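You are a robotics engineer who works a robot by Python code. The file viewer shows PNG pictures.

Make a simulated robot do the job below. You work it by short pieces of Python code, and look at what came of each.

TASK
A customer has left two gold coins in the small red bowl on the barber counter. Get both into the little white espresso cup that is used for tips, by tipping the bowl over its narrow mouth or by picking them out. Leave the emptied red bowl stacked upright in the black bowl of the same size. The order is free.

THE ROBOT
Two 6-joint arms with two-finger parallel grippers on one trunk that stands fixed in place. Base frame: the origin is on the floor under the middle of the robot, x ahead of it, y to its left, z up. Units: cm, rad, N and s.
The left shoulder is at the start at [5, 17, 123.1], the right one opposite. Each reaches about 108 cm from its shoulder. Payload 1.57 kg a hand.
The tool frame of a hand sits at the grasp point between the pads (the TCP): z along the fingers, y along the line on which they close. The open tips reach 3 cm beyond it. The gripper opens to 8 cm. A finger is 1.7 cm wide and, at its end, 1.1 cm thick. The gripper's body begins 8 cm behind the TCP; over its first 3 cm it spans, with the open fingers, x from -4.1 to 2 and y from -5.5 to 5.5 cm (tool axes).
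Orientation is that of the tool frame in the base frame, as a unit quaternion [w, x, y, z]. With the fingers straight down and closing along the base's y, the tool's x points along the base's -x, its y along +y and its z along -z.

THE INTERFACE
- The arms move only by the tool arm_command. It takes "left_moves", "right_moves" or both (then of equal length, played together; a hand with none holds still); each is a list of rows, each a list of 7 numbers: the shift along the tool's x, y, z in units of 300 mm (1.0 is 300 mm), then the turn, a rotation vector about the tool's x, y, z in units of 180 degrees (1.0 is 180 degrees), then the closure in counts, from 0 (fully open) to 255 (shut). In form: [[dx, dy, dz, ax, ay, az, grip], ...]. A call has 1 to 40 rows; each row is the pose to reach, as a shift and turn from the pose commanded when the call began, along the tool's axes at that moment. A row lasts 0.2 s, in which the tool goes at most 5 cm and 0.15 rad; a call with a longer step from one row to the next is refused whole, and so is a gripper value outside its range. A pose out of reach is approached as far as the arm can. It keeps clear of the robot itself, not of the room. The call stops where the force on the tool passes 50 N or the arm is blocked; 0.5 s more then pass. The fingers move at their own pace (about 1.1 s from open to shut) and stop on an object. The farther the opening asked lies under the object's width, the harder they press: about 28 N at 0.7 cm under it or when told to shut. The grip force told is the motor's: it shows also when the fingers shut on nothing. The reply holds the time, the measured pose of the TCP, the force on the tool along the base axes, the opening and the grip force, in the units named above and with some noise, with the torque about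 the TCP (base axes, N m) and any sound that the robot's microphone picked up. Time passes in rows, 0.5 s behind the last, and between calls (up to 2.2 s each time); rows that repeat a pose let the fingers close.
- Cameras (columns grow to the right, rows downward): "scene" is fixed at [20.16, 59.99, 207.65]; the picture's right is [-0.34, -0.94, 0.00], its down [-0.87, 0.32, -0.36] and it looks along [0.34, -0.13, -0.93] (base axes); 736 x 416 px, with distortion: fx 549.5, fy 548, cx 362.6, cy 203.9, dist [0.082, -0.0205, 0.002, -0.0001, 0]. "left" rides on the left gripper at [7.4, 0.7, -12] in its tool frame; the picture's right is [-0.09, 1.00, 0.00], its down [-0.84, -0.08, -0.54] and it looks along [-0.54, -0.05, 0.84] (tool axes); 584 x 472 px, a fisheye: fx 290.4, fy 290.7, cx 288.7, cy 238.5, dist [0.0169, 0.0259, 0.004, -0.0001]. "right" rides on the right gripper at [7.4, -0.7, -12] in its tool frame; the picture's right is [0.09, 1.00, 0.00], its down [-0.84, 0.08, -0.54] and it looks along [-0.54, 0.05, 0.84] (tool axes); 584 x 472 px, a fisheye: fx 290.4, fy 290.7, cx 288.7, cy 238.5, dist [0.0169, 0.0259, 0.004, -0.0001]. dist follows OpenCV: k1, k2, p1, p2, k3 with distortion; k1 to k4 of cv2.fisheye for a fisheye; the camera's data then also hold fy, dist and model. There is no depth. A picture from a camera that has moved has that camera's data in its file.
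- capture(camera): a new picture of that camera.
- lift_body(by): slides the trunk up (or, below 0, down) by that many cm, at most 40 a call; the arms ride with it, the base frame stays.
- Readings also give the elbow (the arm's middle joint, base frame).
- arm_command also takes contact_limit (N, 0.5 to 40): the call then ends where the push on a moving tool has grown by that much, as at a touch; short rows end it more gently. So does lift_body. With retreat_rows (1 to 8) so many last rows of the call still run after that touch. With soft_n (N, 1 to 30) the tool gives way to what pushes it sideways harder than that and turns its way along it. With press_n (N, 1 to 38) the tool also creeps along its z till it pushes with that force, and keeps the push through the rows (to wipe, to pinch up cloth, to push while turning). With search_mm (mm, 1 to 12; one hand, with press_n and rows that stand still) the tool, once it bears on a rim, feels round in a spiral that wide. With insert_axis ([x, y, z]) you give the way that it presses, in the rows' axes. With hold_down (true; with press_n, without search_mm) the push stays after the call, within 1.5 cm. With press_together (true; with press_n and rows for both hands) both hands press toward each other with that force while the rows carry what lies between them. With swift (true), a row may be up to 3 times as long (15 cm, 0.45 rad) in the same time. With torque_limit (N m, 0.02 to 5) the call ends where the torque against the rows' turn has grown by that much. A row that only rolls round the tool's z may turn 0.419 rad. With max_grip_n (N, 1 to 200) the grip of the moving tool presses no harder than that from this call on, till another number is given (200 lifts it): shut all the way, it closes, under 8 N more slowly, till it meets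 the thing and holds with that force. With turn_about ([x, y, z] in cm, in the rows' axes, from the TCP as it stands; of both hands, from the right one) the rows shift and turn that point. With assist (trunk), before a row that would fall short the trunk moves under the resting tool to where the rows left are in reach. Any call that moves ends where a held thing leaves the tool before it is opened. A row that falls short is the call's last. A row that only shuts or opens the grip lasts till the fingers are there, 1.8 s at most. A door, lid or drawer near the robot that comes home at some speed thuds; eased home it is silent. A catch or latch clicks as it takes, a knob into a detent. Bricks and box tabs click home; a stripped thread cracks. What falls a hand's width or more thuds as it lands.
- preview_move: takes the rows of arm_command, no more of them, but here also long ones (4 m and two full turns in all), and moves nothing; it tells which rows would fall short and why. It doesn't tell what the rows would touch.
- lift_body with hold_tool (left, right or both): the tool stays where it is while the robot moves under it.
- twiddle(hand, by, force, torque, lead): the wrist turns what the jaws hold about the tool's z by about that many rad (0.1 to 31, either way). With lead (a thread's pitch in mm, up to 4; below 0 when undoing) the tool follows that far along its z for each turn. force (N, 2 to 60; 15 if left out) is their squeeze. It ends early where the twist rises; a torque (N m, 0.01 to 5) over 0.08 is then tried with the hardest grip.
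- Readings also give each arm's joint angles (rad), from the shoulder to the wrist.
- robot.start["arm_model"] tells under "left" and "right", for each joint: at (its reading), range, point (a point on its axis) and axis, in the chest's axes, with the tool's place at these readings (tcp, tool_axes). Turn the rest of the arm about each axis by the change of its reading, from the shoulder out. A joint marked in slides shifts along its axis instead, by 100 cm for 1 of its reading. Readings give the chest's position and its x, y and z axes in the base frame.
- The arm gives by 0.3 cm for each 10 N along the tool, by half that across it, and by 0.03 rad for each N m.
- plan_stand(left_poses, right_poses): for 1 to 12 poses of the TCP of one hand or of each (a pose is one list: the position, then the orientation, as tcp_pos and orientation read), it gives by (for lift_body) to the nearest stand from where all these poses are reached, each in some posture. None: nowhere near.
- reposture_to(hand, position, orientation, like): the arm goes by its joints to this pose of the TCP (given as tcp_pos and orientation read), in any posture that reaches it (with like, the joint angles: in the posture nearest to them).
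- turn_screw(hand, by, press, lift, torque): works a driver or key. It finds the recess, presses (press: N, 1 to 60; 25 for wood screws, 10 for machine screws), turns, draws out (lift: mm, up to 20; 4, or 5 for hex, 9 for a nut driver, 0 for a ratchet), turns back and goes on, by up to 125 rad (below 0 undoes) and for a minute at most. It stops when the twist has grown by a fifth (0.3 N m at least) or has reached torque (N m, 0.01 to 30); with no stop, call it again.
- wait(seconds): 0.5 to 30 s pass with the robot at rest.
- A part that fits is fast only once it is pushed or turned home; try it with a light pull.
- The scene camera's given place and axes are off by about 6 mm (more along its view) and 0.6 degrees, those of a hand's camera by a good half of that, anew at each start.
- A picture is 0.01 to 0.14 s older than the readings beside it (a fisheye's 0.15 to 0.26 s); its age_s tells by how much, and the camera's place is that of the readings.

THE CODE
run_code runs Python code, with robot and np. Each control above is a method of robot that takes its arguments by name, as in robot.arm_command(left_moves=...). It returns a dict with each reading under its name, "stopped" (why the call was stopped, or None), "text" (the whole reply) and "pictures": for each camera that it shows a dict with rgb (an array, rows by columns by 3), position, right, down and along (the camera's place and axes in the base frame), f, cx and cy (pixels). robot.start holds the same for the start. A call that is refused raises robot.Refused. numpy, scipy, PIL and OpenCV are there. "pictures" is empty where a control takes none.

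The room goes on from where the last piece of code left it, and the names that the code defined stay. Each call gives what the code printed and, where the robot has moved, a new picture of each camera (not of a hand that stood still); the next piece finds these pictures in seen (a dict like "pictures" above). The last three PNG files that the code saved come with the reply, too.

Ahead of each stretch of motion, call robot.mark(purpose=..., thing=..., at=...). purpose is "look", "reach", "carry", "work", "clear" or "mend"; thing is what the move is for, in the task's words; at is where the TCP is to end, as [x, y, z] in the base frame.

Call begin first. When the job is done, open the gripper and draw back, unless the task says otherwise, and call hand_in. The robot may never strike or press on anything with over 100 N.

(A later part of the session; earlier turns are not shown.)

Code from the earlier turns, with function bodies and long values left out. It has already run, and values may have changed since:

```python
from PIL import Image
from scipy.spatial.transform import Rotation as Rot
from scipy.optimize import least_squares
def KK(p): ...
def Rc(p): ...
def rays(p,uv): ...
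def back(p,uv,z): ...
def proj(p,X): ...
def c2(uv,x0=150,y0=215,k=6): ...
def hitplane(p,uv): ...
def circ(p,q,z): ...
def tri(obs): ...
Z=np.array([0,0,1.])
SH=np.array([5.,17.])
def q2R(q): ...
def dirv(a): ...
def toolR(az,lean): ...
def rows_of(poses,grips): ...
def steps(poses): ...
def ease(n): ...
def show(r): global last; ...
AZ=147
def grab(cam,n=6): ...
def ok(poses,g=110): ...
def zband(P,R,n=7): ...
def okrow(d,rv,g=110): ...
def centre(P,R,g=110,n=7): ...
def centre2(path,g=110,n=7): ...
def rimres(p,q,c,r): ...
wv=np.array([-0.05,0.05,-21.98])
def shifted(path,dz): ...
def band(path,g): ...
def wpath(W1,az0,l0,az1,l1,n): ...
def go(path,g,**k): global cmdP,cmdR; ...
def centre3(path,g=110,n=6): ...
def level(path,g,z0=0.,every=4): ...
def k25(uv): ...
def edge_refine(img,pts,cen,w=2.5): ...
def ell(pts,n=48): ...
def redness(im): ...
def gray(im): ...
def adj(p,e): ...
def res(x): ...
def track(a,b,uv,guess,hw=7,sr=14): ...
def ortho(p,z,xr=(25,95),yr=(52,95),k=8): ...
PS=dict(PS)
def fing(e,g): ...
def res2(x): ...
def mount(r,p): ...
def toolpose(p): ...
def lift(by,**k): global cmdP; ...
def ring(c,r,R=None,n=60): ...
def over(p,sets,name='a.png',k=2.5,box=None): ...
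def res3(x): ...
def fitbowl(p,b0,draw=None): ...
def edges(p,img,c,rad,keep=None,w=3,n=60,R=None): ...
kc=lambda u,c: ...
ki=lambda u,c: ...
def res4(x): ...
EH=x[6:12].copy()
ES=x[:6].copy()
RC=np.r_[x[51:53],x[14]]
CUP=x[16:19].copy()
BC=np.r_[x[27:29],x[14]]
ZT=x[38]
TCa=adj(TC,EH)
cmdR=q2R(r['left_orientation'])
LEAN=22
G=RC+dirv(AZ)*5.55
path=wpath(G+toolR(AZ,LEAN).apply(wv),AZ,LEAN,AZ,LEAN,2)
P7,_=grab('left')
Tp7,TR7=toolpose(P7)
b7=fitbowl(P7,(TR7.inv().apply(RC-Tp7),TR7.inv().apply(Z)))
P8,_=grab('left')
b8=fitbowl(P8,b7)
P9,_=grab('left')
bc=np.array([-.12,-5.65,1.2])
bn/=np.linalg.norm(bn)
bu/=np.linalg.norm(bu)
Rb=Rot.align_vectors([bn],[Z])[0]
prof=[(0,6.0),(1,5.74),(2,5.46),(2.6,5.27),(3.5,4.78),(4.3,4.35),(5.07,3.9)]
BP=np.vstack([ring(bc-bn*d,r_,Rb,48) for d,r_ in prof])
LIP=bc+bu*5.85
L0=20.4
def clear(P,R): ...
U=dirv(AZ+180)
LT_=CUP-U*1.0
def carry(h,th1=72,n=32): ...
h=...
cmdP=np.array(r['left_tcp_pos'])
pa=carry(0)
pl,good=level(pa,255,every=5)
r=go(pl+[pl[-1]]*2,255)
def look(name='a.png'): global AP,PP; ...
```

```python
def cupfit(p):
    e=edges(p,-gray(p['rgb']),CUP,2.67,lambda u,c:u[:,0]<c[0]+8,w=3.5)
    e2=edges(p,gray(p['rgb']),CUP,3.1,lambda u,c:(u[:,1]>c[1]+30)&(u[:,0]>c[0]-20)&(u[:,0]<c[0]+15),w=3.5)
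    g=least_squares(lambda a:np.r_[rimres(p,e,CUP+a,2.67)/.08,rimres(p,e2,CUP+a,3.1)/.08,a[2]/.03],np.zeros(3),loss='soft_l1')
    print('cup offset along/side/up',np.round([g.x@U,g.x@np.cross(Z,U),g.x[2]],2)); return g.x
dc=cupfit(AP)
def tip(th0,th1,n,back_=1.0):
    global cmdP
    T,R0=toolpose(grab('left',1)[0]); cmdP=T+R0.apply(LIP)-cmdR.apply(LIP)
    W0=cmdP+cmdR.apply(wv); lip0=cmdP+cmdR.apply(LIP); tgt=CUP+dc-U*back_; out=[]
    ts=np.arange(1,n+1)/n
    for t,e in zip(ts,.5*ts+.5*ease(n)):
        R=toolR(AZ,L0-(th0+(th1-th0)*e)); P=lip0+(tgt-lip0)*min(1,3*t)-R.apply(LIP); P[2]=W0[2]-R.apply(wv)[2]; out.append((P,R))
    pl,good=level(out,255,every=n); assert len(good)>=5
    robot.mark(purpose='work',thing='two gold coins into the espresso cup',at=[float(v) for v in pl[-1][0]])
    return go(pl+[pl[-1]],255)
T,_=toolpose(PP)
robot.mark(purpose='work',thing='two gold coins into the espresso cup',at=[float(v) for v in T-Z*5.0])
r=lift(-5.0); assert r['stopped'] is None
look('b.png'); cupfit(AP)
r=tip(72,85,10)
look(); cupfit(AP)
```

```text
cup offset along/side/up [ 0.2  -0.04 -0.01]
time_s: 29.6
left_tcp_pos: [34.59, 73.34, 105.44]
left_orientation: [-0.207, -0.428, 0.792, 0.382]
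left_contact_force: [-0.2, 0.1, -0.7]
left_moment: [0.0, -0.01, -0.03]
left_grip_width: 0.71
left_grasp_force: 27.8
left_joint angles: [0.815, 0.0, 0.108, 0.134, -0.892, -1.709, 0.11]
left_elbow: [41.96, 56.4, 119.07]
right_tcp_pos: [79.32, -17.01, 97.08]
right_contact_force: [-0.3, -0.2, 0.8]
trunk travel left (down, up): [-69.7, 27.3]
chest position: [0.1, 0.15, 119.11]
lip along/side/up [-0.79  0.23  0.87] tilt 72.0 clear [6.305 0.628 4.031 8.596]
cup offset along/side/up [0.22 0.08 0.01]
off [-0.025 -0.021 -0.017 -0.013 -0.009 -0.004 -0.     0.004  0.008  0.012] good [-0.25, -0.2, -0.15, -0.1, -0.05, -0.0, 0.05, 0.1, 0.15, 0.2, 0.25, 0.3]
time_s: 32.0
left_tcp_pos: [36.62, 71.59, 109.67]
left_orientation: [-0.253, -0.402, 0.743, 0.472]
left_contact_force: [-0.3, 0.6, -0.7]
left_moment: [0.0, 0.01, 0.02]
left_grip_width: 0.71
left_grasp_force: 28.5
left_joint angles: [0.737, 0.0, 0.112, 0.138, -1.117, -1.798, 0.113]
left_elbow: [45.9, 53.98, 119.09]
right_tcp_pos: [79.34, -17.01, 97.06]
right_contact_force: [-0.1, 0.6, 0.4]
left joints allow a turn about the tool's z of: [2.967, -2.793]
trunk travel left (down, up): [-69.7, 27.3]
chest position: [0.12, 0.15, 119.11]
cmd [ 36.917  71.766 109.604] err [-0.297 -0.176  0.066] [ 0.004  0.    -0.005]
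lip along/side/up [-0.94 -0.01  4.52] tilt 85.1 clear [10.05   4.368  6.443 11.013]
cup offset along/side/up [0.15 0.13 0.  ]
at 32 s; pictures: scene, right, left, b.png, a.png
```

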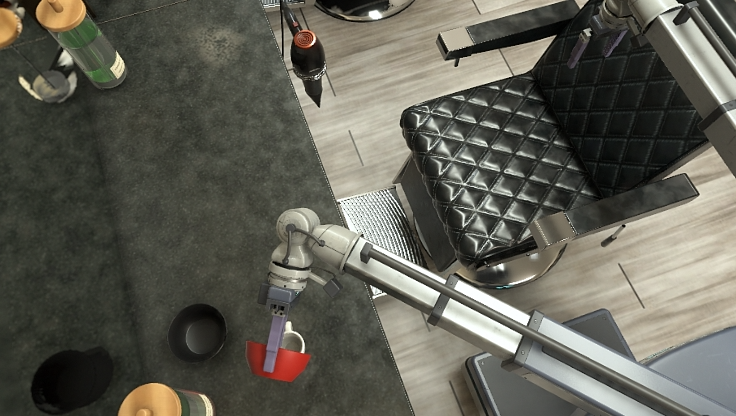

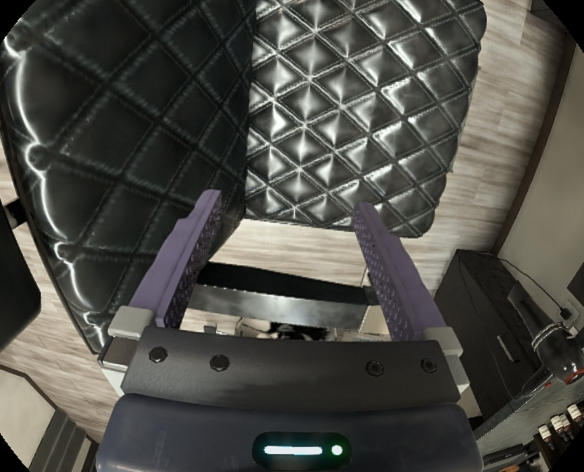

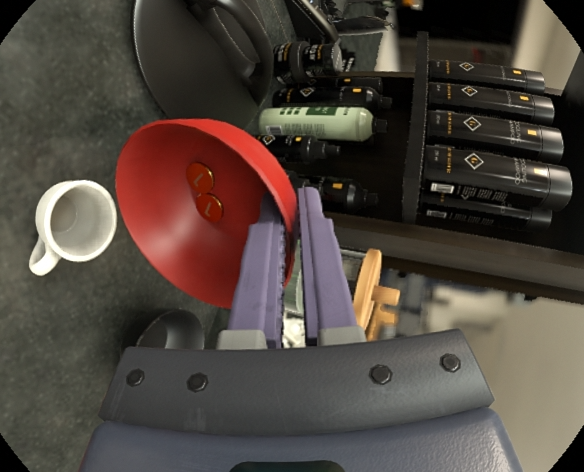

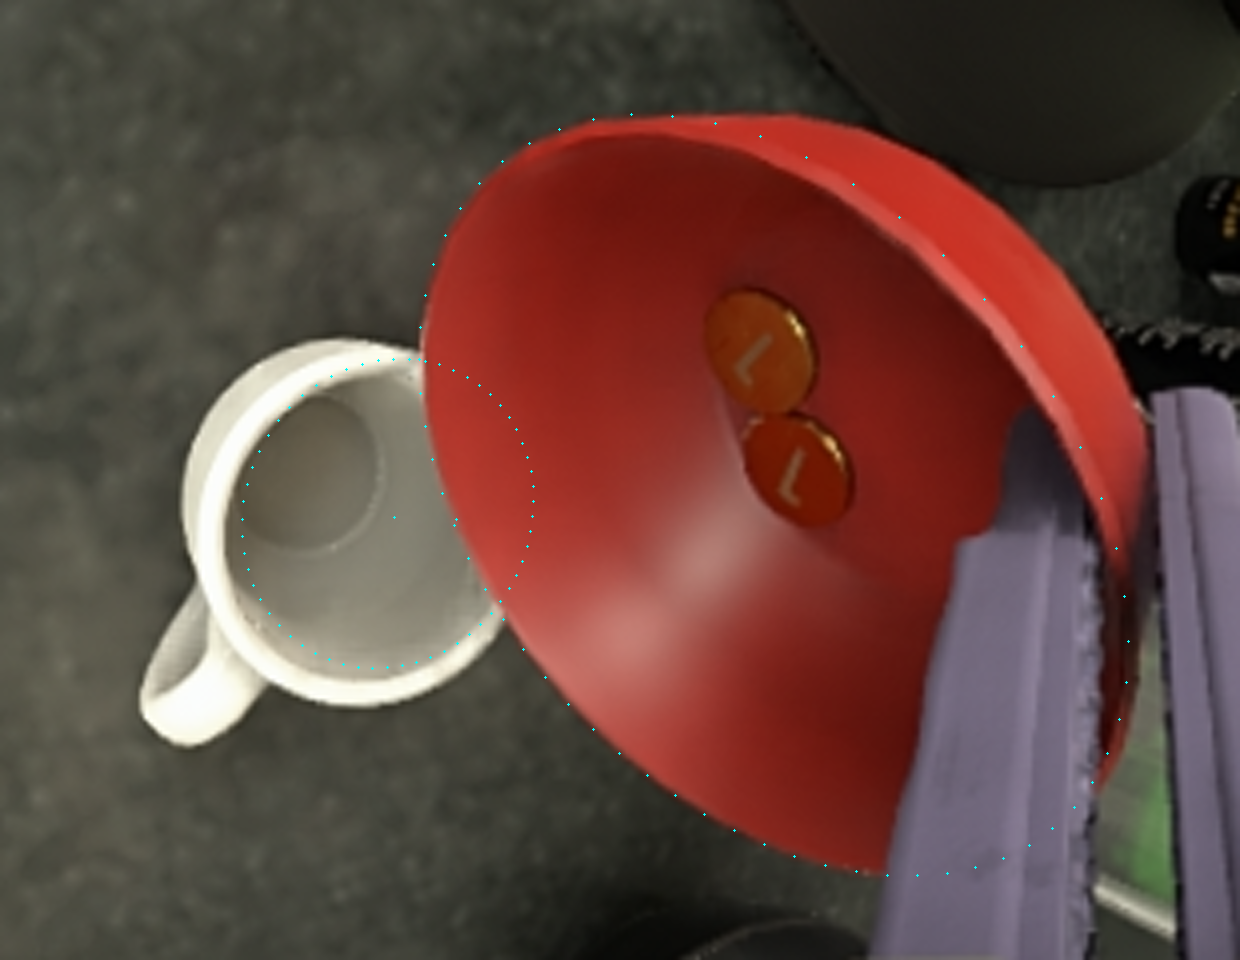

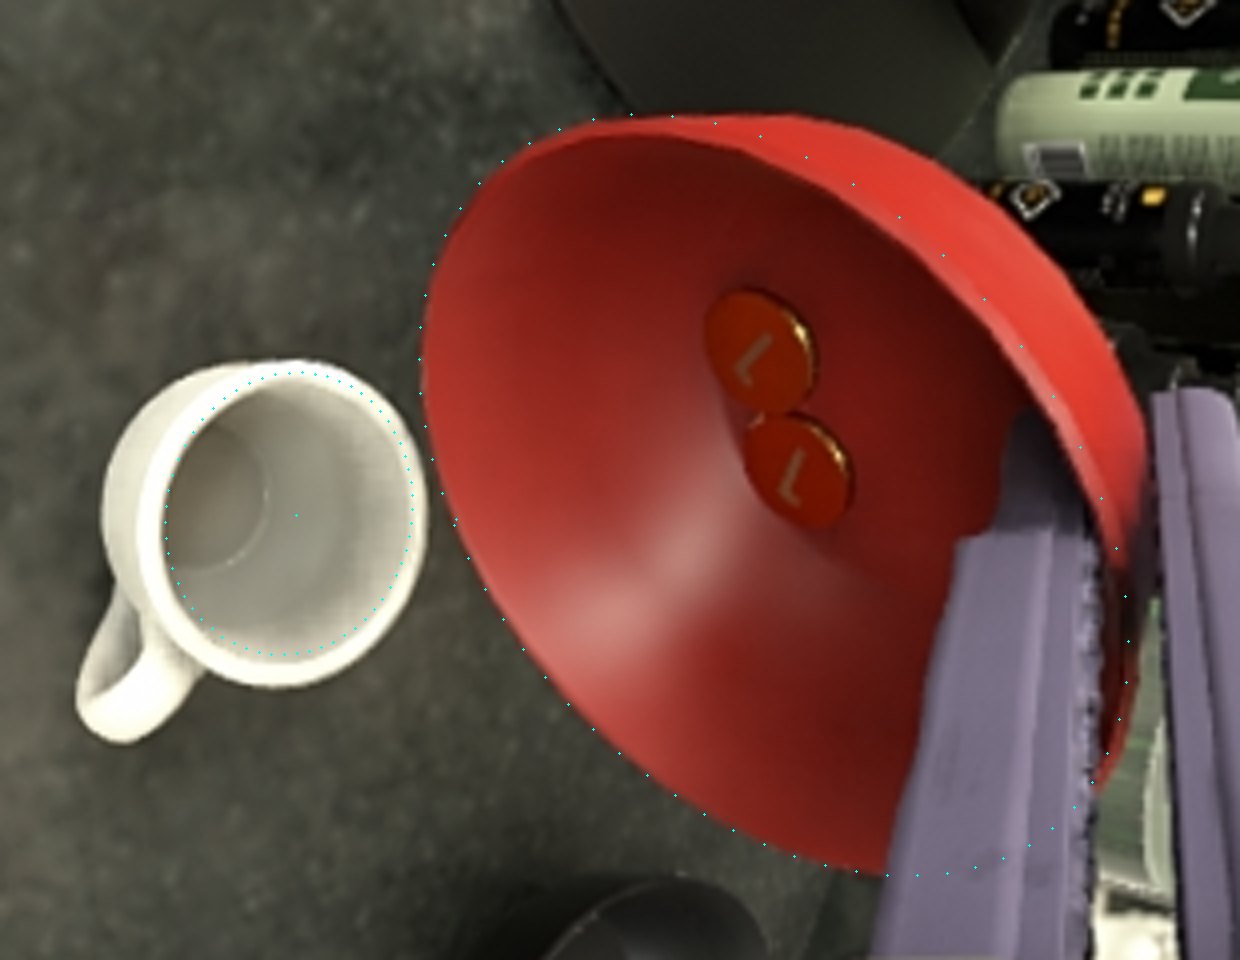

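```python
def infloor(uv,d=4.35):
    dd=rays(TCa,uv);o=TCa['position'];c=bc-bn*d; return o+dd*(((c-o)@bn)/(dd@bn))[:,None]
T,R=toolpose(PP); V=np.cross(Z,U)
X=T+R.apply(infloor(c2([(758,352),(797,472)],10,90,4))); print('coins side',(X-CUP-dc)@V)
robot.mark(purpose='work',thing='two gold coins into the espresso cup',at=[float(v) for v in T-Z*4.0])
r=lift(-4.0); assert r['stopped'] is None
look('b.png'); d2=cupfit(AP); dc=(dc+d2)/2
r=tip(85,92,7,back_=1.35)
look(); cupfit(AP)
```

```text
coins side [-1.111  1.167]
time_s: 33.1
left_tcp_pos: [36.76, 71.64, 105.64]
left_orientation: [-0.253, -0.402, 0.743, 0.472]
left_contact_force: [0.4, 0.1, -1.3]
left_moment: [0.01, -0.02, 0.02]
left_grip_width: 0.71
left_grasp_force: 28.1
left_joint angles: [0.735, 0.0, 0.113, 0.138, -1.117, -1.799, 0.115]
left_elbow: [46.12, 53.94, 115.29]
right_tcp_pos: [79.27, -16.92, 93.12]
right_contact_force: [-0.5, 0.6, -0.6]
trunk travel left (down, up): [-65.7, 31.3]
chest position: [0.1, 0.09, 115.16]
lip along/side/up [-0.87 -0.15  0.47] tilt 85.1 clear [6.005 0.323 3.997 8.832]
cup offset along/side/up [ 0.23 -0.09  0.01]
off [-0.025 -0.021 -0.017 -0.013 -0.008 -0.004  0.   ] good [-0.3, -0.25, -0.2, -0.15, -0.1, -0.05, -0.0, 0.05, 0.1, 0.15, 0.2, 0.25, 0.3]
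time_s: 34.8
left_tcp_pos: [37.68, 71.11, 108.1]
left_orientation: [-0.276, -0.386, 0.713, 0.516]
left_contact_force: [0.4, 0.3, -1.7]
left_moment: [0.02, 0.01, 0.04]
left_grip_width: 0.71
left_grasp_force: 28.6
left_joint angles: [0.703, 0.0, 0.117, 0.141, -1.237, -1.84, 0.098]
left_elbow: [47.7, 53.07, 115.17]
right_tcp_pos: [79.28, -16.92, 93.11]
right_contact_force: [0.1, -0.2, 0.5]
left joints allow a turn about the tool's z of: [2.967, -2.793]
trunk travel left (down, up): [-65.7, 31.3]
chest position: [0.11, 0.09, 115.16]
cmd [ 37.802  71.158 108.141] err [-0.122 -0.048 -0.041] [ 0.004 -0.002 -0.006]
lip along/side/up [-1.04 -0.02  2.88] tilt 91.9 clear [ 8.417  2.735  5.334 10.007]
cup offset along/side/up [0.24 0.01 0.  ]
at 35 s; pictures: scene, right, left, b.png, a.png
```

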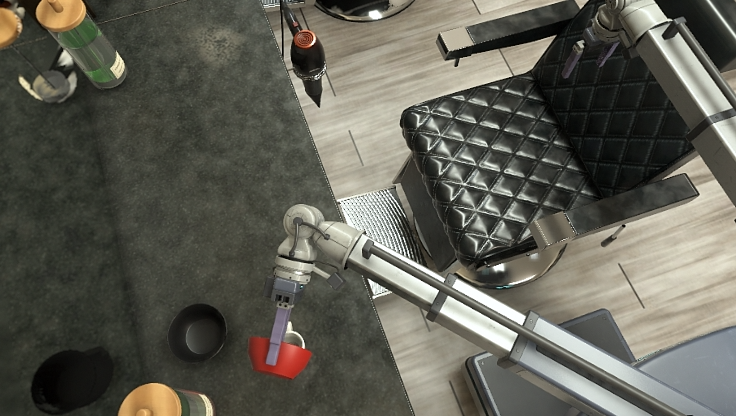

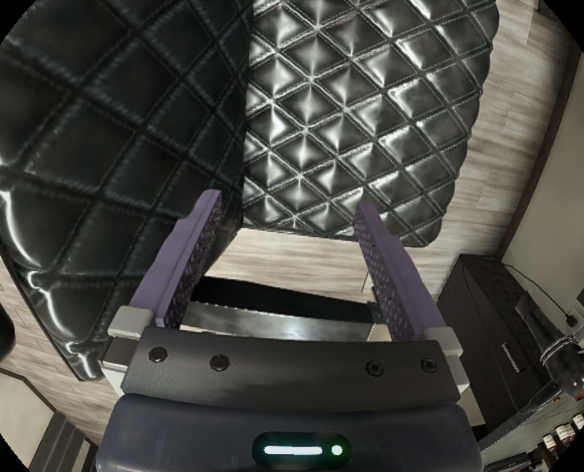

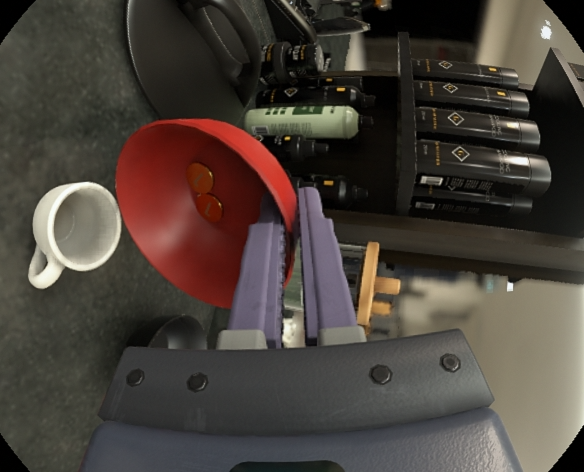

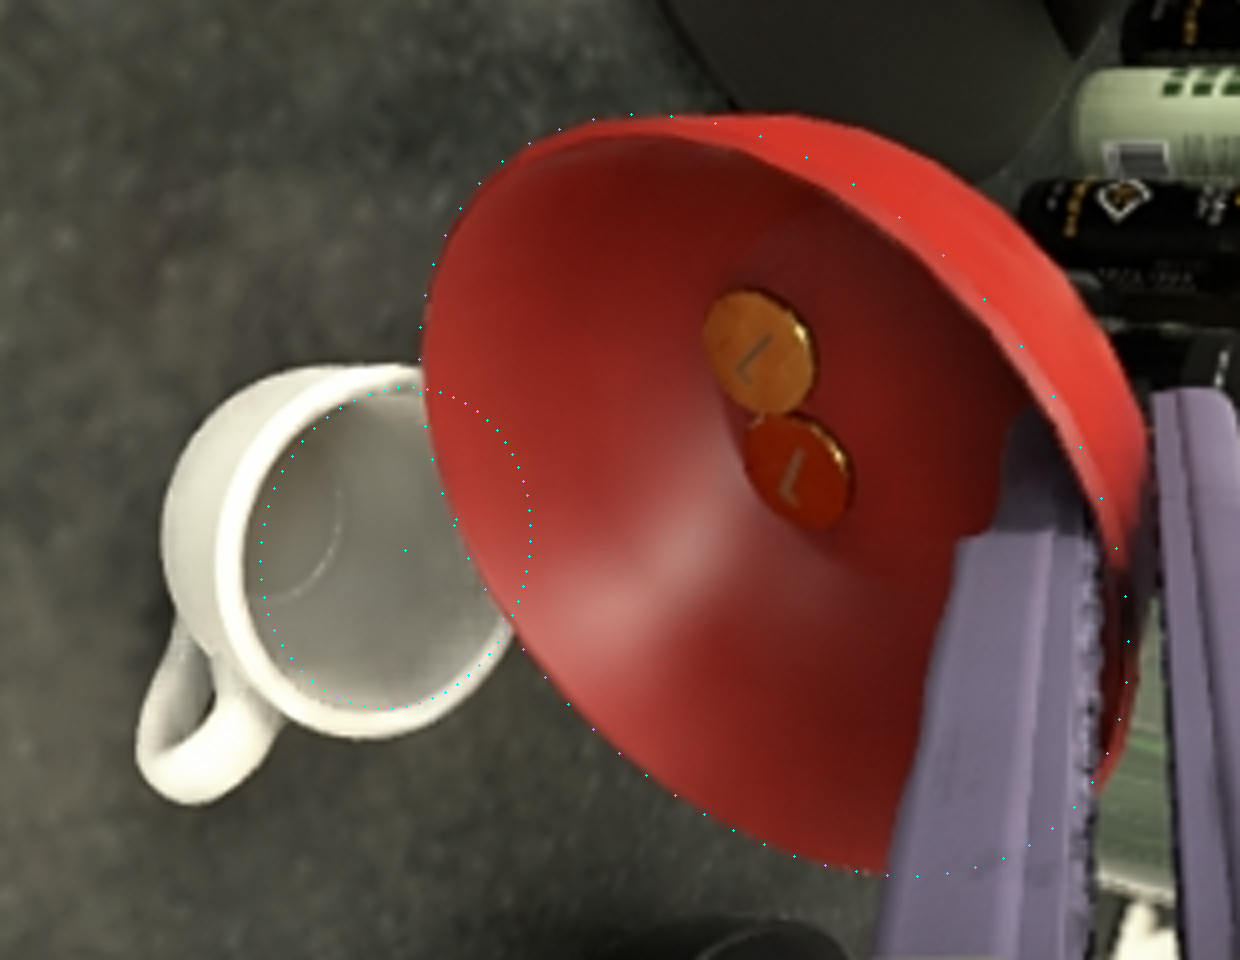

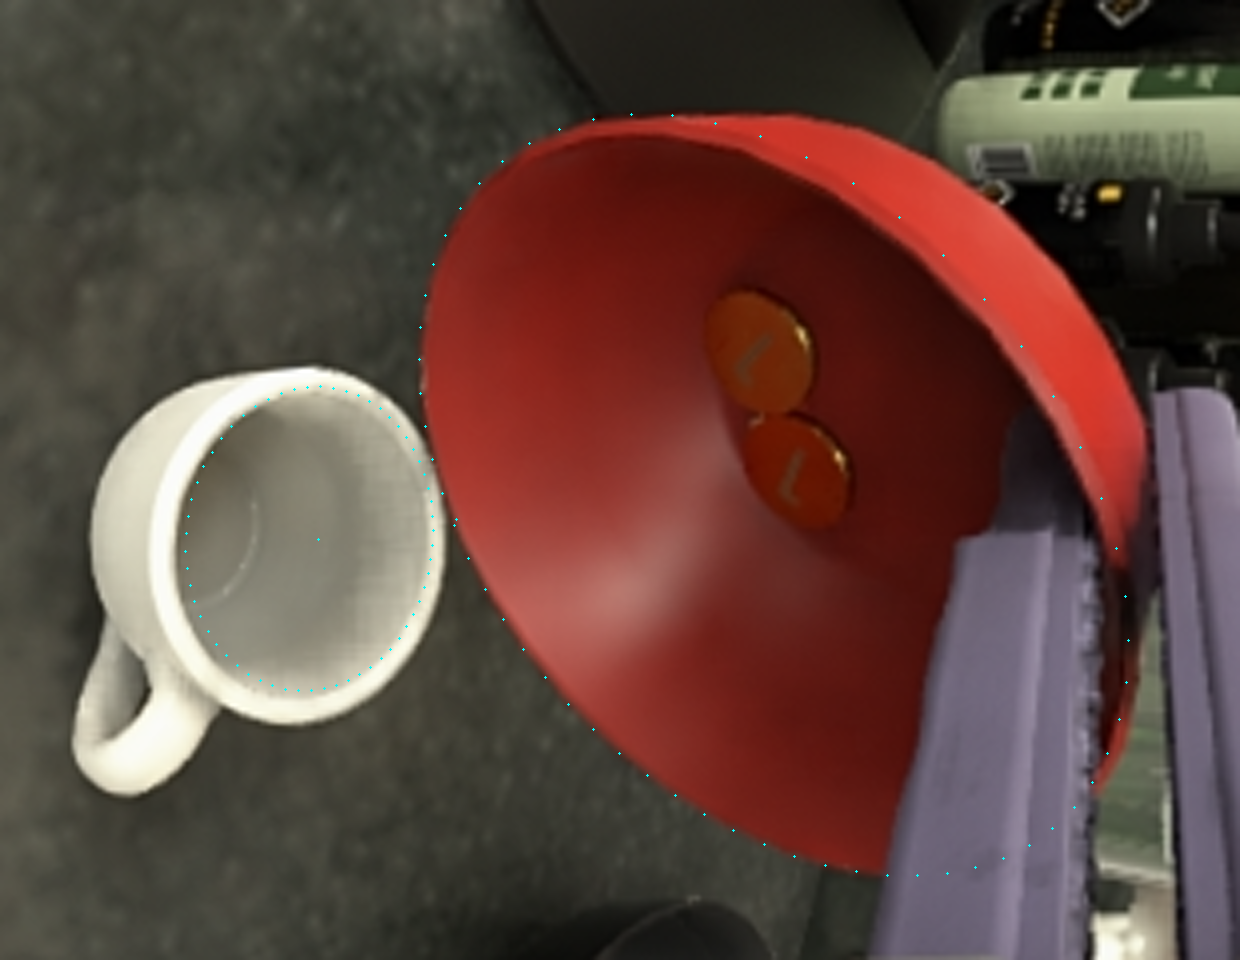

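```python
dc=U*.22
T,R=toolpose(PP)
robot.mark(purpose='work',thing='two gold coins into the espresso cup',at=[float(v) for v in T-Z*2.35])
r=lift(-2.35); assert r['stopped'] is None
r=tip(92,98,7,back_=1.35)
look()
```

```text
time_s: 35.8
left_tcp_pos: [37.64, 71.17, 105.74]
left_orientation: [-0.277, -0.386, 0.713, 0.516]
left_contact_force: [0.0, 0.0, -0.8]
left_moment: [0.0, -0.02, 0.03]
left_grip_width: 0.71
left_grasp_force: 27.6
left_joint angles: [0.703, 0.0, 0.115, 0.141, -1.239, -1.84, 0.096]
left_elbow: [47.5, 53.08, 112.76]
right_tcp_pos: [79.3, -17.06, 90.75]
right_contact_force: [-0.1, -0.6, 0.2]
trunk travel left (down, up): [-63.3, 33.7]
chest position: [0.05, 0.01, 112.72]
off [-0.012 -0.01  -0.008 -0.006 -0.004 -0.002  0.   ] good [-0.3, -0.25, -0.2, -0.15, -0.1, -0.05, -0.0, 0.05, 0.1, 0.15, 0.2, 0.25, 0.3]
time_s: 37.5
left_tcp_pos: [38.63, 70.44, 107.85]
left_orientation: [-0.299, -0.373, 0.685, 0.55]
left_contact_force: [-0.3, -0.1, -0.4]
left_moment: [-0.01, -0.01, -0.02]
left_grip_width: 0.71
left_grasp_force: 28.5
left_joint angles: [0.679, 0.0, 0.12, 0.145, -1.342, -1.881, 0.072]
left_elbow: [48.99, 52.51, 112.72]
right_tcp_pos: [79.32, -17.08, 90.74]
right_contact_force: [0.3, -1.0, 0.3]
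left joints allow a turn about the tool's z of: [2.967, -2.793]
trunk travel left (down, up): [-63.3, 33.7]
chest position: [0.06, 0.01, 112.72]
cmd [ 38.857  70.552 107.981] err [-0.227 -0.112 -0.131] [-0.    -0.002  0.002]
lip along/side/up [-1.01 -0.03  2.57] tilt 97.8 clear [8.104 2.422 5.12  9.821]
at 38 s; pictures: scene, right, left, a.png
```

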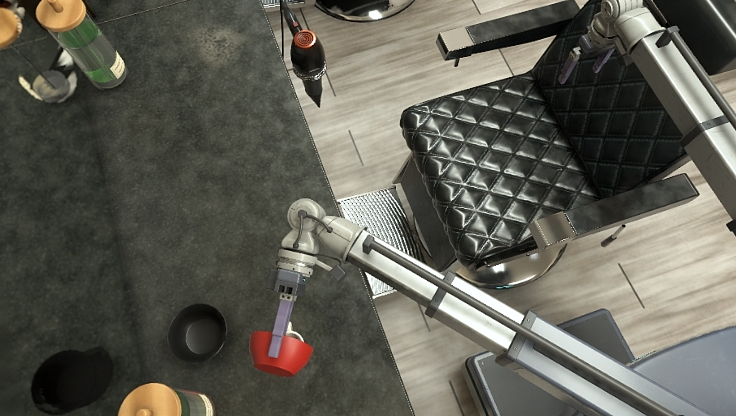

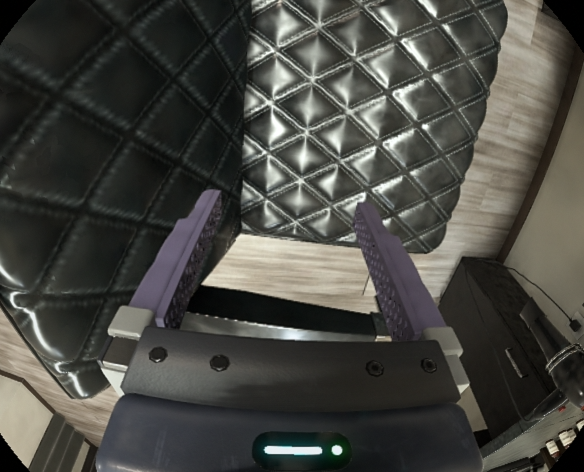

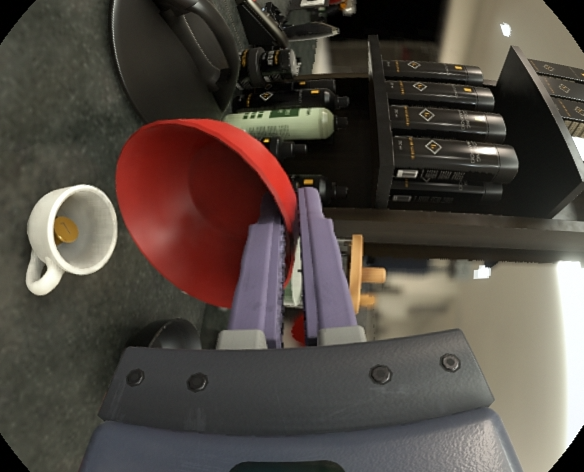

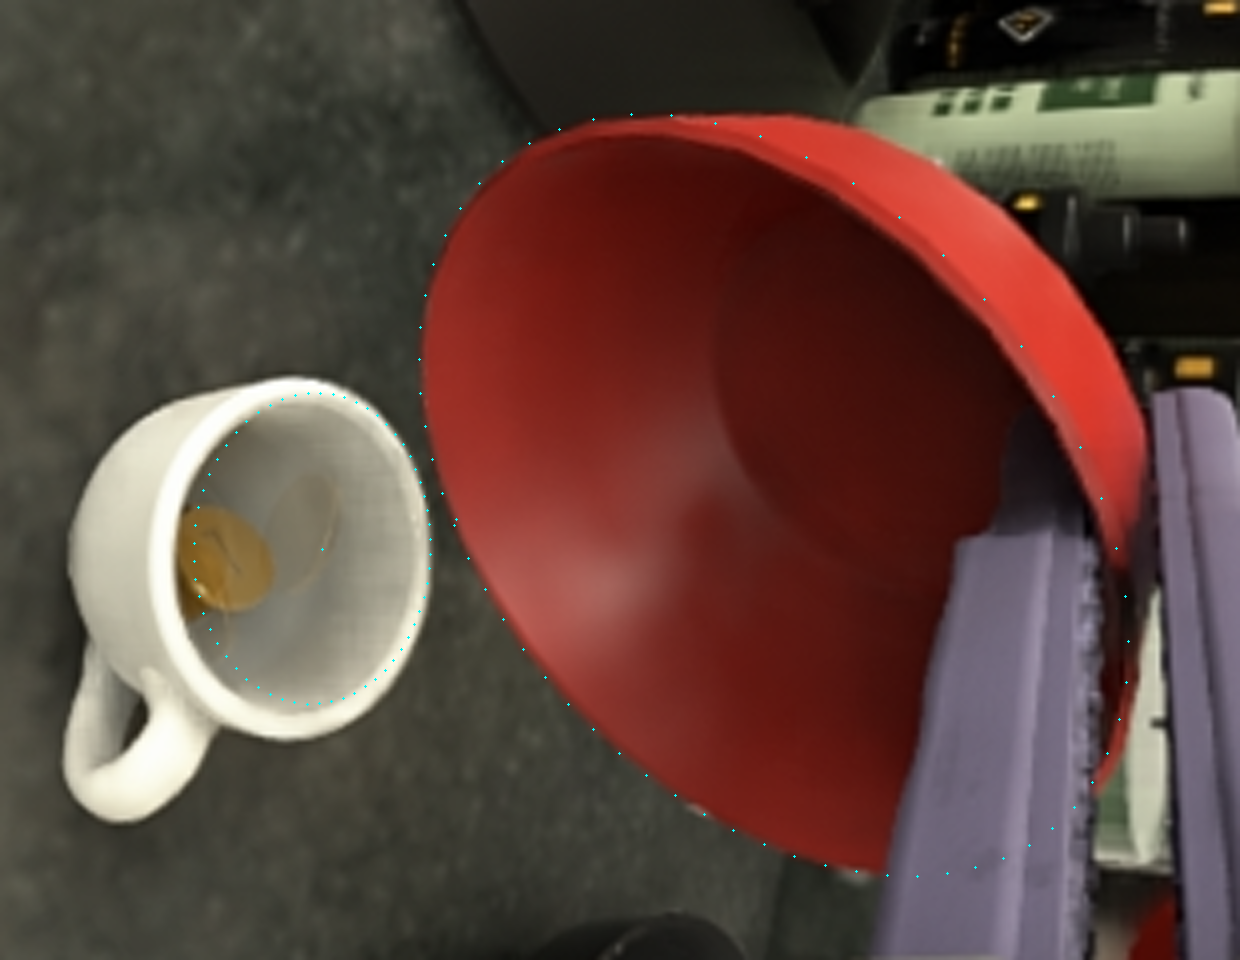

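```python
PP,_=grab('left');AP=adj(PP,EH); SA=adj(PS,ES)
Image.fromarray(PP['rgb'][175:300,15:130]).resize((920,1000),Image.BICUBIC).save('a.png')
print('jar knob',tri([(AP,(384,275)),(SA,(142,414))]))
JAR=tri([(AP,(384,275)),(SA,(142,414))])[0]
AZ2=232; TH2=8
R2=toolR(AZ2,L0-TH2); a2=dirv(AZ2)
pd=np.array(prof)
def inclear(P,R):
    X=P+R.apply(np.vstack([ring(bc-bn*d,np.interp(d,*pd.T),Rb,48) for d in np.arange(0,5.08,.1)]))-BC
    X=X[X[:,2]<0]
    return (np.interp(-X[:,2],*pd.T)-.3-np.linalg.norm(X[:,:2],axis=1)).min(),X[:,2].min()
for rt in (4.7,4.9,5.1,5.3):
    tipc=BC+a2*rt+Z*.65
    P=tipc-R2.apply([0,.36,3]); P=P-R2.apply([bc[0],0,0])
    print(rt,P,inclear(P,R2),'rim centre',P+R2.apply(bc)-BC,'open tip',(P+R2.apply([0,2.1,3])-BC)@np.c_[a2,Z])
PF=BC+a2*4.95+Z*.65-R2.apply([bc[0],.36,3])
T,R0=toolpose(PP); cmdP=T.copy()
def carry2(h,n=34):
    W0=cmdP+cmdR.apply(wv); c0=cmdP+cmdR.apply(bc); c1=PF+R2.apply(bc); out=[]
    v=np.minimum(np.minimum(np.arange(1,n+1),np.arange(n,0,-1)),7.); 
    for t in np.cumsum(v)/v.sum():
        R=toolR(AZ+(AZ2-AZ)*t,L0-(98+(TH2-98)*t)); P=c0+(c1-c0)*t-R.apply(bc); P[2]=W0[2]+h-R.apply(wv)[2]; out.append((P,R))
    return out
for h in (11,12,12.5,13):
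    pa=carry2(h)
    print(h,np.min([clear(*p) for p in pa],0),steps(shifted(pa,-h)),
      'jar: bowl',min(np.linalg.norm((P+R.apply(BP)-JAR)[:,:2],axis=1).min() for P,R in pa),'wrist',min(np.linalg.norm((P+R.apply(wv)-JAR)[:2]) for P,R in pa))
```

```text
jar knob (array([ 33.976,  92.652, 114.637]), [array([ 0. , -0.1]), array([-0.1, -0.1])])
4.7 [45.305 83.144 96.776] (np.float64(0.38324059234931873), np.float64(-1.8030116931521292)) rim centre [0.482 0.617 3.699] open tip [6.399 0.276]
4.9 [45.182 82.986 96.776] (np.float64(0.5832046459087747), np.float64(-1.8030116931521292)) rim centre [0.359 0.46  3.699] open tip [6.599 0.276]
5.1 [45.058 82.828 96.776] (np.float64(0.7814637535375226), np.float64(-1.8030116931521292)) rim centre [0.236 0.302 3.699] open tip [6.799 0.276]
5.3 [44.935 82.671 96.776] (np.float64(0.9668560441505338), np.float64(-1.8030116931521292)) rim centre [0.113 0.144 3.699] open tip [6.999 0.276]
11 [5.338 3.456 5.909 0.273] (np.float64(1.3122304870301946), 0.07716008975326004) jar: bowl 9.307169059683911 wrist 14.337813776605087
12 [6.338 4.247 6.678 1.273] (np.float64(1.3122304870301946), 0.07716008975326004) jar: bowl 9.307169059683911 wrist 14.337813776605087
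12.5 [6.838 4.648 7.03  1.773] (np.float64(1.3122304870301946), 0.07716008975326004) jar: bowl 9.307169059683911 wrist 14.337813776605087
13 [7.338 5.051 7.377 2.273] (np.float64(1.3122304870301946), 0.07716008975326004) jar: bowl 9.307169059683911 wrist 14.337813776605087
at 38 s; pictures: a.png
```

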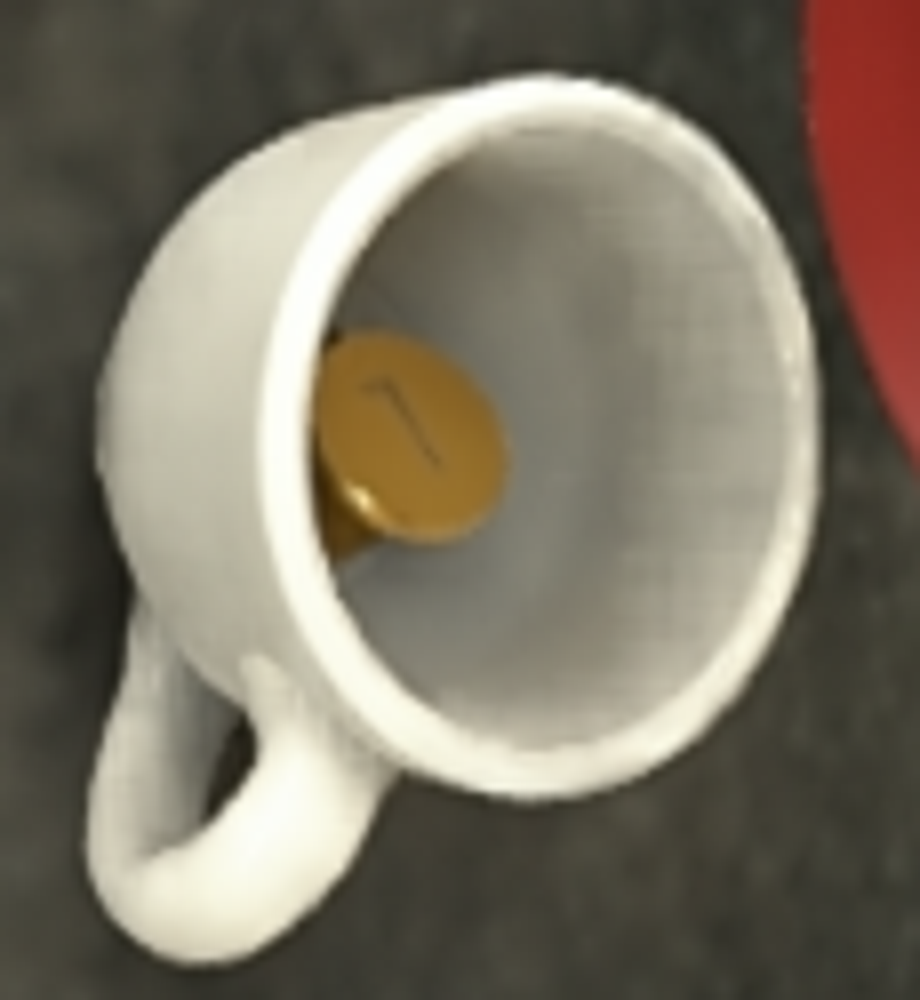

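```python
TH2=10; R2=toolR(AZ2,L0-TH2)
PF=BC+a2*5.05+Z*.65-R2.apply([bc[0],.36,3]); print(PF,inclear(PF,R2))
robot.mark(purpose='carry',thing='emptied red bowl into the black bowl',at=[float(v) for v in PF])
r=lift(12.5); assert r['stopped'] is None
cmdP=np.array(r['left_tcp_pos'])
pa=carry2(0,30); cl=np.min([clear(*p) for p in pa],0); print(cl,steps(pa)); assert cl.min()>1.1
pl,good=level(pa,255,every=5); assert len(good)>=5
r=go(pl+[pl[-1]]*2,255)
PB,_=grab('left');AB=adj(PB,EH);T,R=toolpose(PB);print(T,PF)
over(AB,[ring(BC,5.95),ring(T+R.apply(bc),5.99,R*Rb),ring(CUP,2.67)])
```

```text
[45.154 82.951 96.784] (np.float64(0.48180678475388383), np.float64(-2.1046619324150555))
time_s: 39.7
left_tcp_pos: [38.73, 70.44, 120.47]
left_orientation: [-0.299, -0.373, 0.685, 0.55]
left_contact_force: [0.1, -0.4, -0.2]
left_moment: [-0.02, 0.04, 0.03]
left_grip_width: 0.71
left_grasp_force: 27.8
left_joint angles: [0.679, 0.0, 0.12, 0.145, -1.342, -1.881, 0.072]
left_elbow: [48.92, 52.42, 125.44]
right_tcp_pos: [79.27, -16.96, 103.12]
right_contact_force: [-0.1, 0.0, 0.6]
trunk travel left (down, up): [-75.8, 21.2]
chest position: [0.14, 0.08, 125.14]
[6.929 4.812 7.207 1.864] (np.float64(1.4805791799328807), 0.08896654858981495)
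no centre at 5
no centre at 10
no centre at 15
no centre at 20
no centre at 25
no centre at 29
off [-0.012 -0.012 -0.012 -0.012 -0.012 -0.012 -0.012 -0.012 -0.012 -0.012
 -0.012 -0.012 -0.012 -0.012 -0.012 -0.012 -0.012 -0.012 -0.012 -0.012
 -0.012 -0.012 -0.012 -0.012 -0.012 -0.012 -0.012 -0.012 -0.012 -0.012] good []
numpy/_core/fromnumeric.py:3860: RuntimeWarning: Mean of empty slice.
  return _methods._mean(a, axis=axis, dtype=dtype,
numpy/_core/_methods.py:144: RuntimeWarning: invalid value encountered in scalar divide
  ret = ret.dtype.type(ret / rcount)
Traceback (most recent call last):
  File "code37", line 8, in <module>
    pl,good=level(pa,255,every=5); assert len(good)>=5
                                          ^^^^^^^^^^^^
AssertionError
at 40 s; pictures: scene, right, left
```

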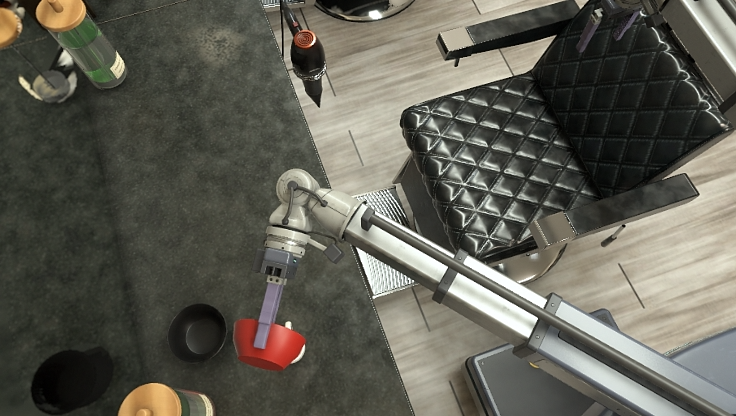

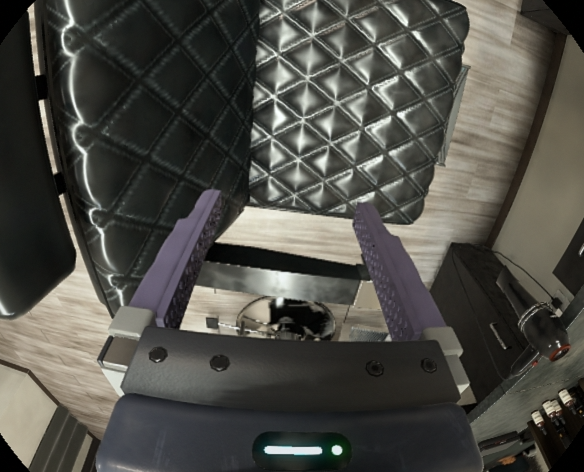

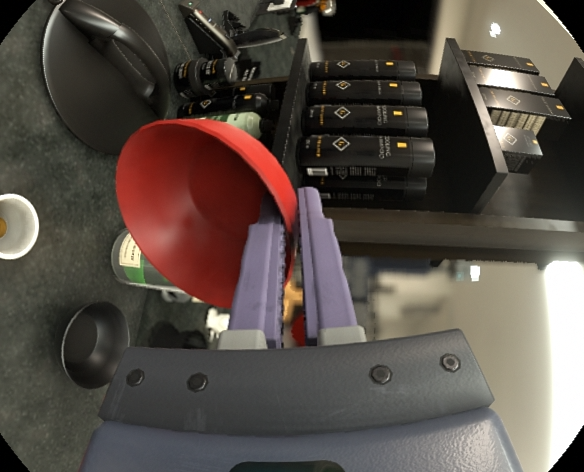

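```python
def pitch(P,R):
    w=(P+R.apply(wv))[:2]-SH; return -np.arccos(R.apply(Z)[:2]@w/np.linalg.norm(w))
print('old',min(pitch(*p) for p in pa))
def wj(P,R):
    w=(P+R.apply(wv))[:2]-SH; yaw=np.arctan2(w[1],w[0])
    return np.r_[yaw,np.linalg.norm(w),(Rot.from_euler('z',-yaw)*R*toolR(90,0).inv()).as_euler('XYZ')]
def jpath(P1,R1,n,acc=7):
    j0,j1=wj(cmdP,cmdR),wj(P1,R1); hz=(cmdP+cmdR.apply(wv))[2]; out=[]
    v=np.minimum(np.minimum(np.arange(1,n+1),np.arange(n,0,-1)),float(acc))
    for t in np.cumsum(v)/v.sum():
        j=j0+(j1-j0)*t; R=Rot.from_euler('z',j[0])*Rot.from_euler('XYZ',j[2:])*toolR(90,0)
        out.append((np.r_[SH+j[1]*np.array([np.cos(j[0]),np.sin(j[0])]),hz]-R.apply(wv),R))
    return out
pa=jpath(PF,R2,28); cl=np.min([clear(*p) for p in pa],0)
jb=min(np.linalg.norm((P+R.apply(BP)-JAR)[:,:2],axis=1).min() for P,R in pa)
print(cl,steps(pa),min(pitch(*p) for p in pa),'jar',jb,min(np.linalg.norm((P+R.apply(wv)-JAR)[:2]) for P,R in pa),'min x',min((P+R.apply(BP))[:,0].min() for P,R in pa))
print('kettle edge',back(adj(seen['left'],EH),[(43,50),(50,100),(75,138),(110,154)],ZT))
assert cl.min()>1.1 and jb>8.5 and min((P+R.apply(BP))[:,0].min() for P,R in pa)>29
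pl,good=level(pa,255,every=5); assert len(good)>=5
r=go(pl+[pl[-1]]*2,255)
PB,_=grab('left');AB=adj(PB,EH);T,R=toolpose(PB);print(T,PF)
over(AB,[ring(BC,5.95),ring(T+R.apply(bc),5.99,R*Rb),ring(CUP,2.67)])
```

```text
old -2.029407496500307
[8.362 6.482 8.371 3.297] (np.float64(1.4348958614826663), 0.10544128402139788) -1.8754937318749776 jar 9.51167035993112 15.487464798038491 min x 32.49275687238193
kettle edge [[18.933 63.848 88.054]
 [23.104 68.713 88.054]
 [24.476 74.678 88.054]
 [22.302 81.14  88.054]]
off [-0.012 -0.005  0.003  0.01   0.018  0.025  0.017  0.01   0.002 -0.005
 -0.013 -0.033 -0.053 -0.073 -0.093 -0.113 -0.108 -0.103 -0.098 -0.093
 -0.088 -0.096 -0.103 -0.111 -0.118 -0.126 -0.107 -0.088] good [-0.2, -0.15, -0.1, -0.05, -0.0, 0.05, 0.1, 0.15, 0.2]
time_s: 45.8
left_tcp_pos: [45.23, 82.95, 103.61]
left_orientation: [-0.085, 0.942, -0.323, 0.031]
left_contact_force: [0.2, -0.3, -0.7]
left_mean force: [0.25, -0.43, -0.64]
left_moment: [0.02, 0.03, -0.01]
left_grip_width: 0.71
left_grasp_force: 28.1
left_joint angles: [1.03, 0.0, 0.155, 0.178, 0.026, -1.389, 1.449]
left_elbow: [37.67, 71.15, 125.59]
right_tcp_pos: [79.24, -16.93, 103.15]
right_contact_force: [0.5, 0.2, 0.6]
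left joints allow a turn about the tool's z of: [4.363, -1.571]
trunk travel left (down, up): [-75.8, 21.2]
chest position: [0.11, 0.11, 125.15]
cmd [ 45.154  82.951 103.541] err [ 0.076 -0.001  0.069] [-0.002 -0.003  0.002]
[ 45.214  83.092 103.46 ] [45.154 82.951 96.784]
at 46 s; pictures: scene, left, a.png
```

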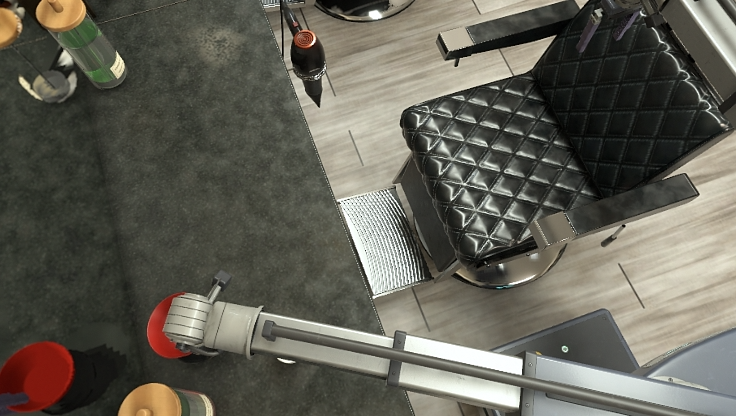

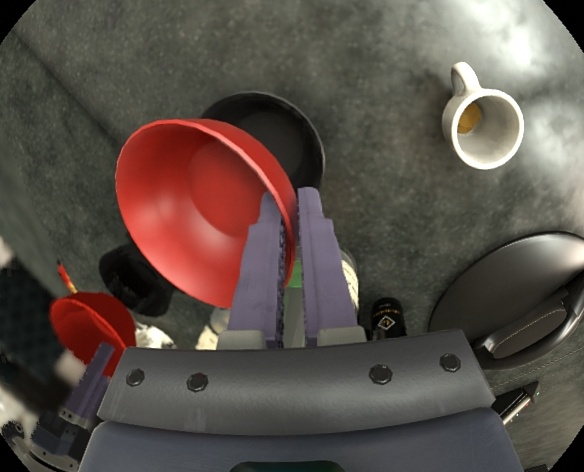

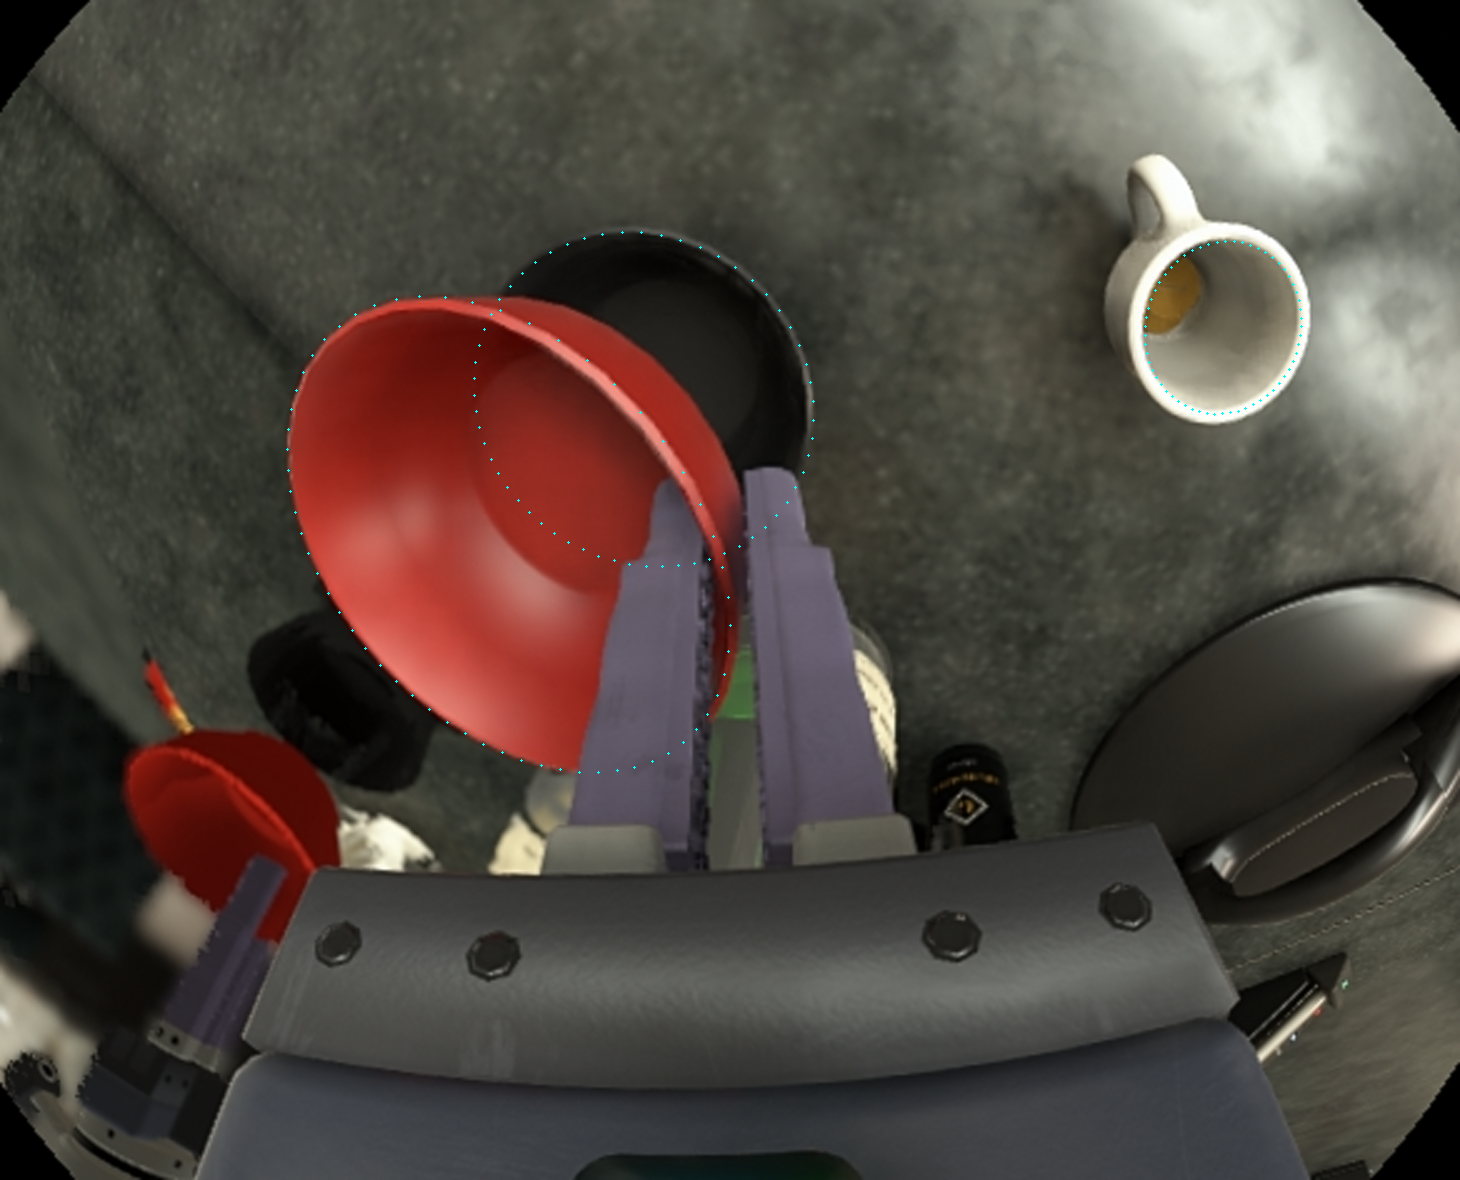

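```python
r=lift(PF[2]-103.53)
PB2,_=grab('left');AB=adj(PB2,EH);T,R=toolpose(PB2);print(T,PF,inclear(T,R))
over(AB,[ring(BC,5.95)])
```

```text
time_s: 47.2
left_tcp_pos: [45.29, 82.98, 96.72]
left_orientation: [-0.085, 0.942, -0.324, 0.031]
left_contact_force: [-0.1, 0.5, 0.8]
left_moment: [-0.06, 0.02, -0.01]
left_grip_width: 0.71
left_grasp_force: 27.7
left_joint angles: [1.03, 0.0, 0.155, 0.178, 0.026, -1.391, 1.447]
left_elbow: [37.77, 71.22, 118.37]
right_tcp_pos: [79.33, -17.0, 96.59]
right_contact_force: [0.1, -0.8, 0.0]
trunk travel left (down, up): [-69.1, 27.9]
chest position: [0.03, 0.02, 118.58]
[45.401 82.994 96.861] [45.154 82.951 96.784] (np.float64(0.32444685138919915), np.float64(-2.005622296775641))
at 47 s; pictures: scene, right, left, a.png
```

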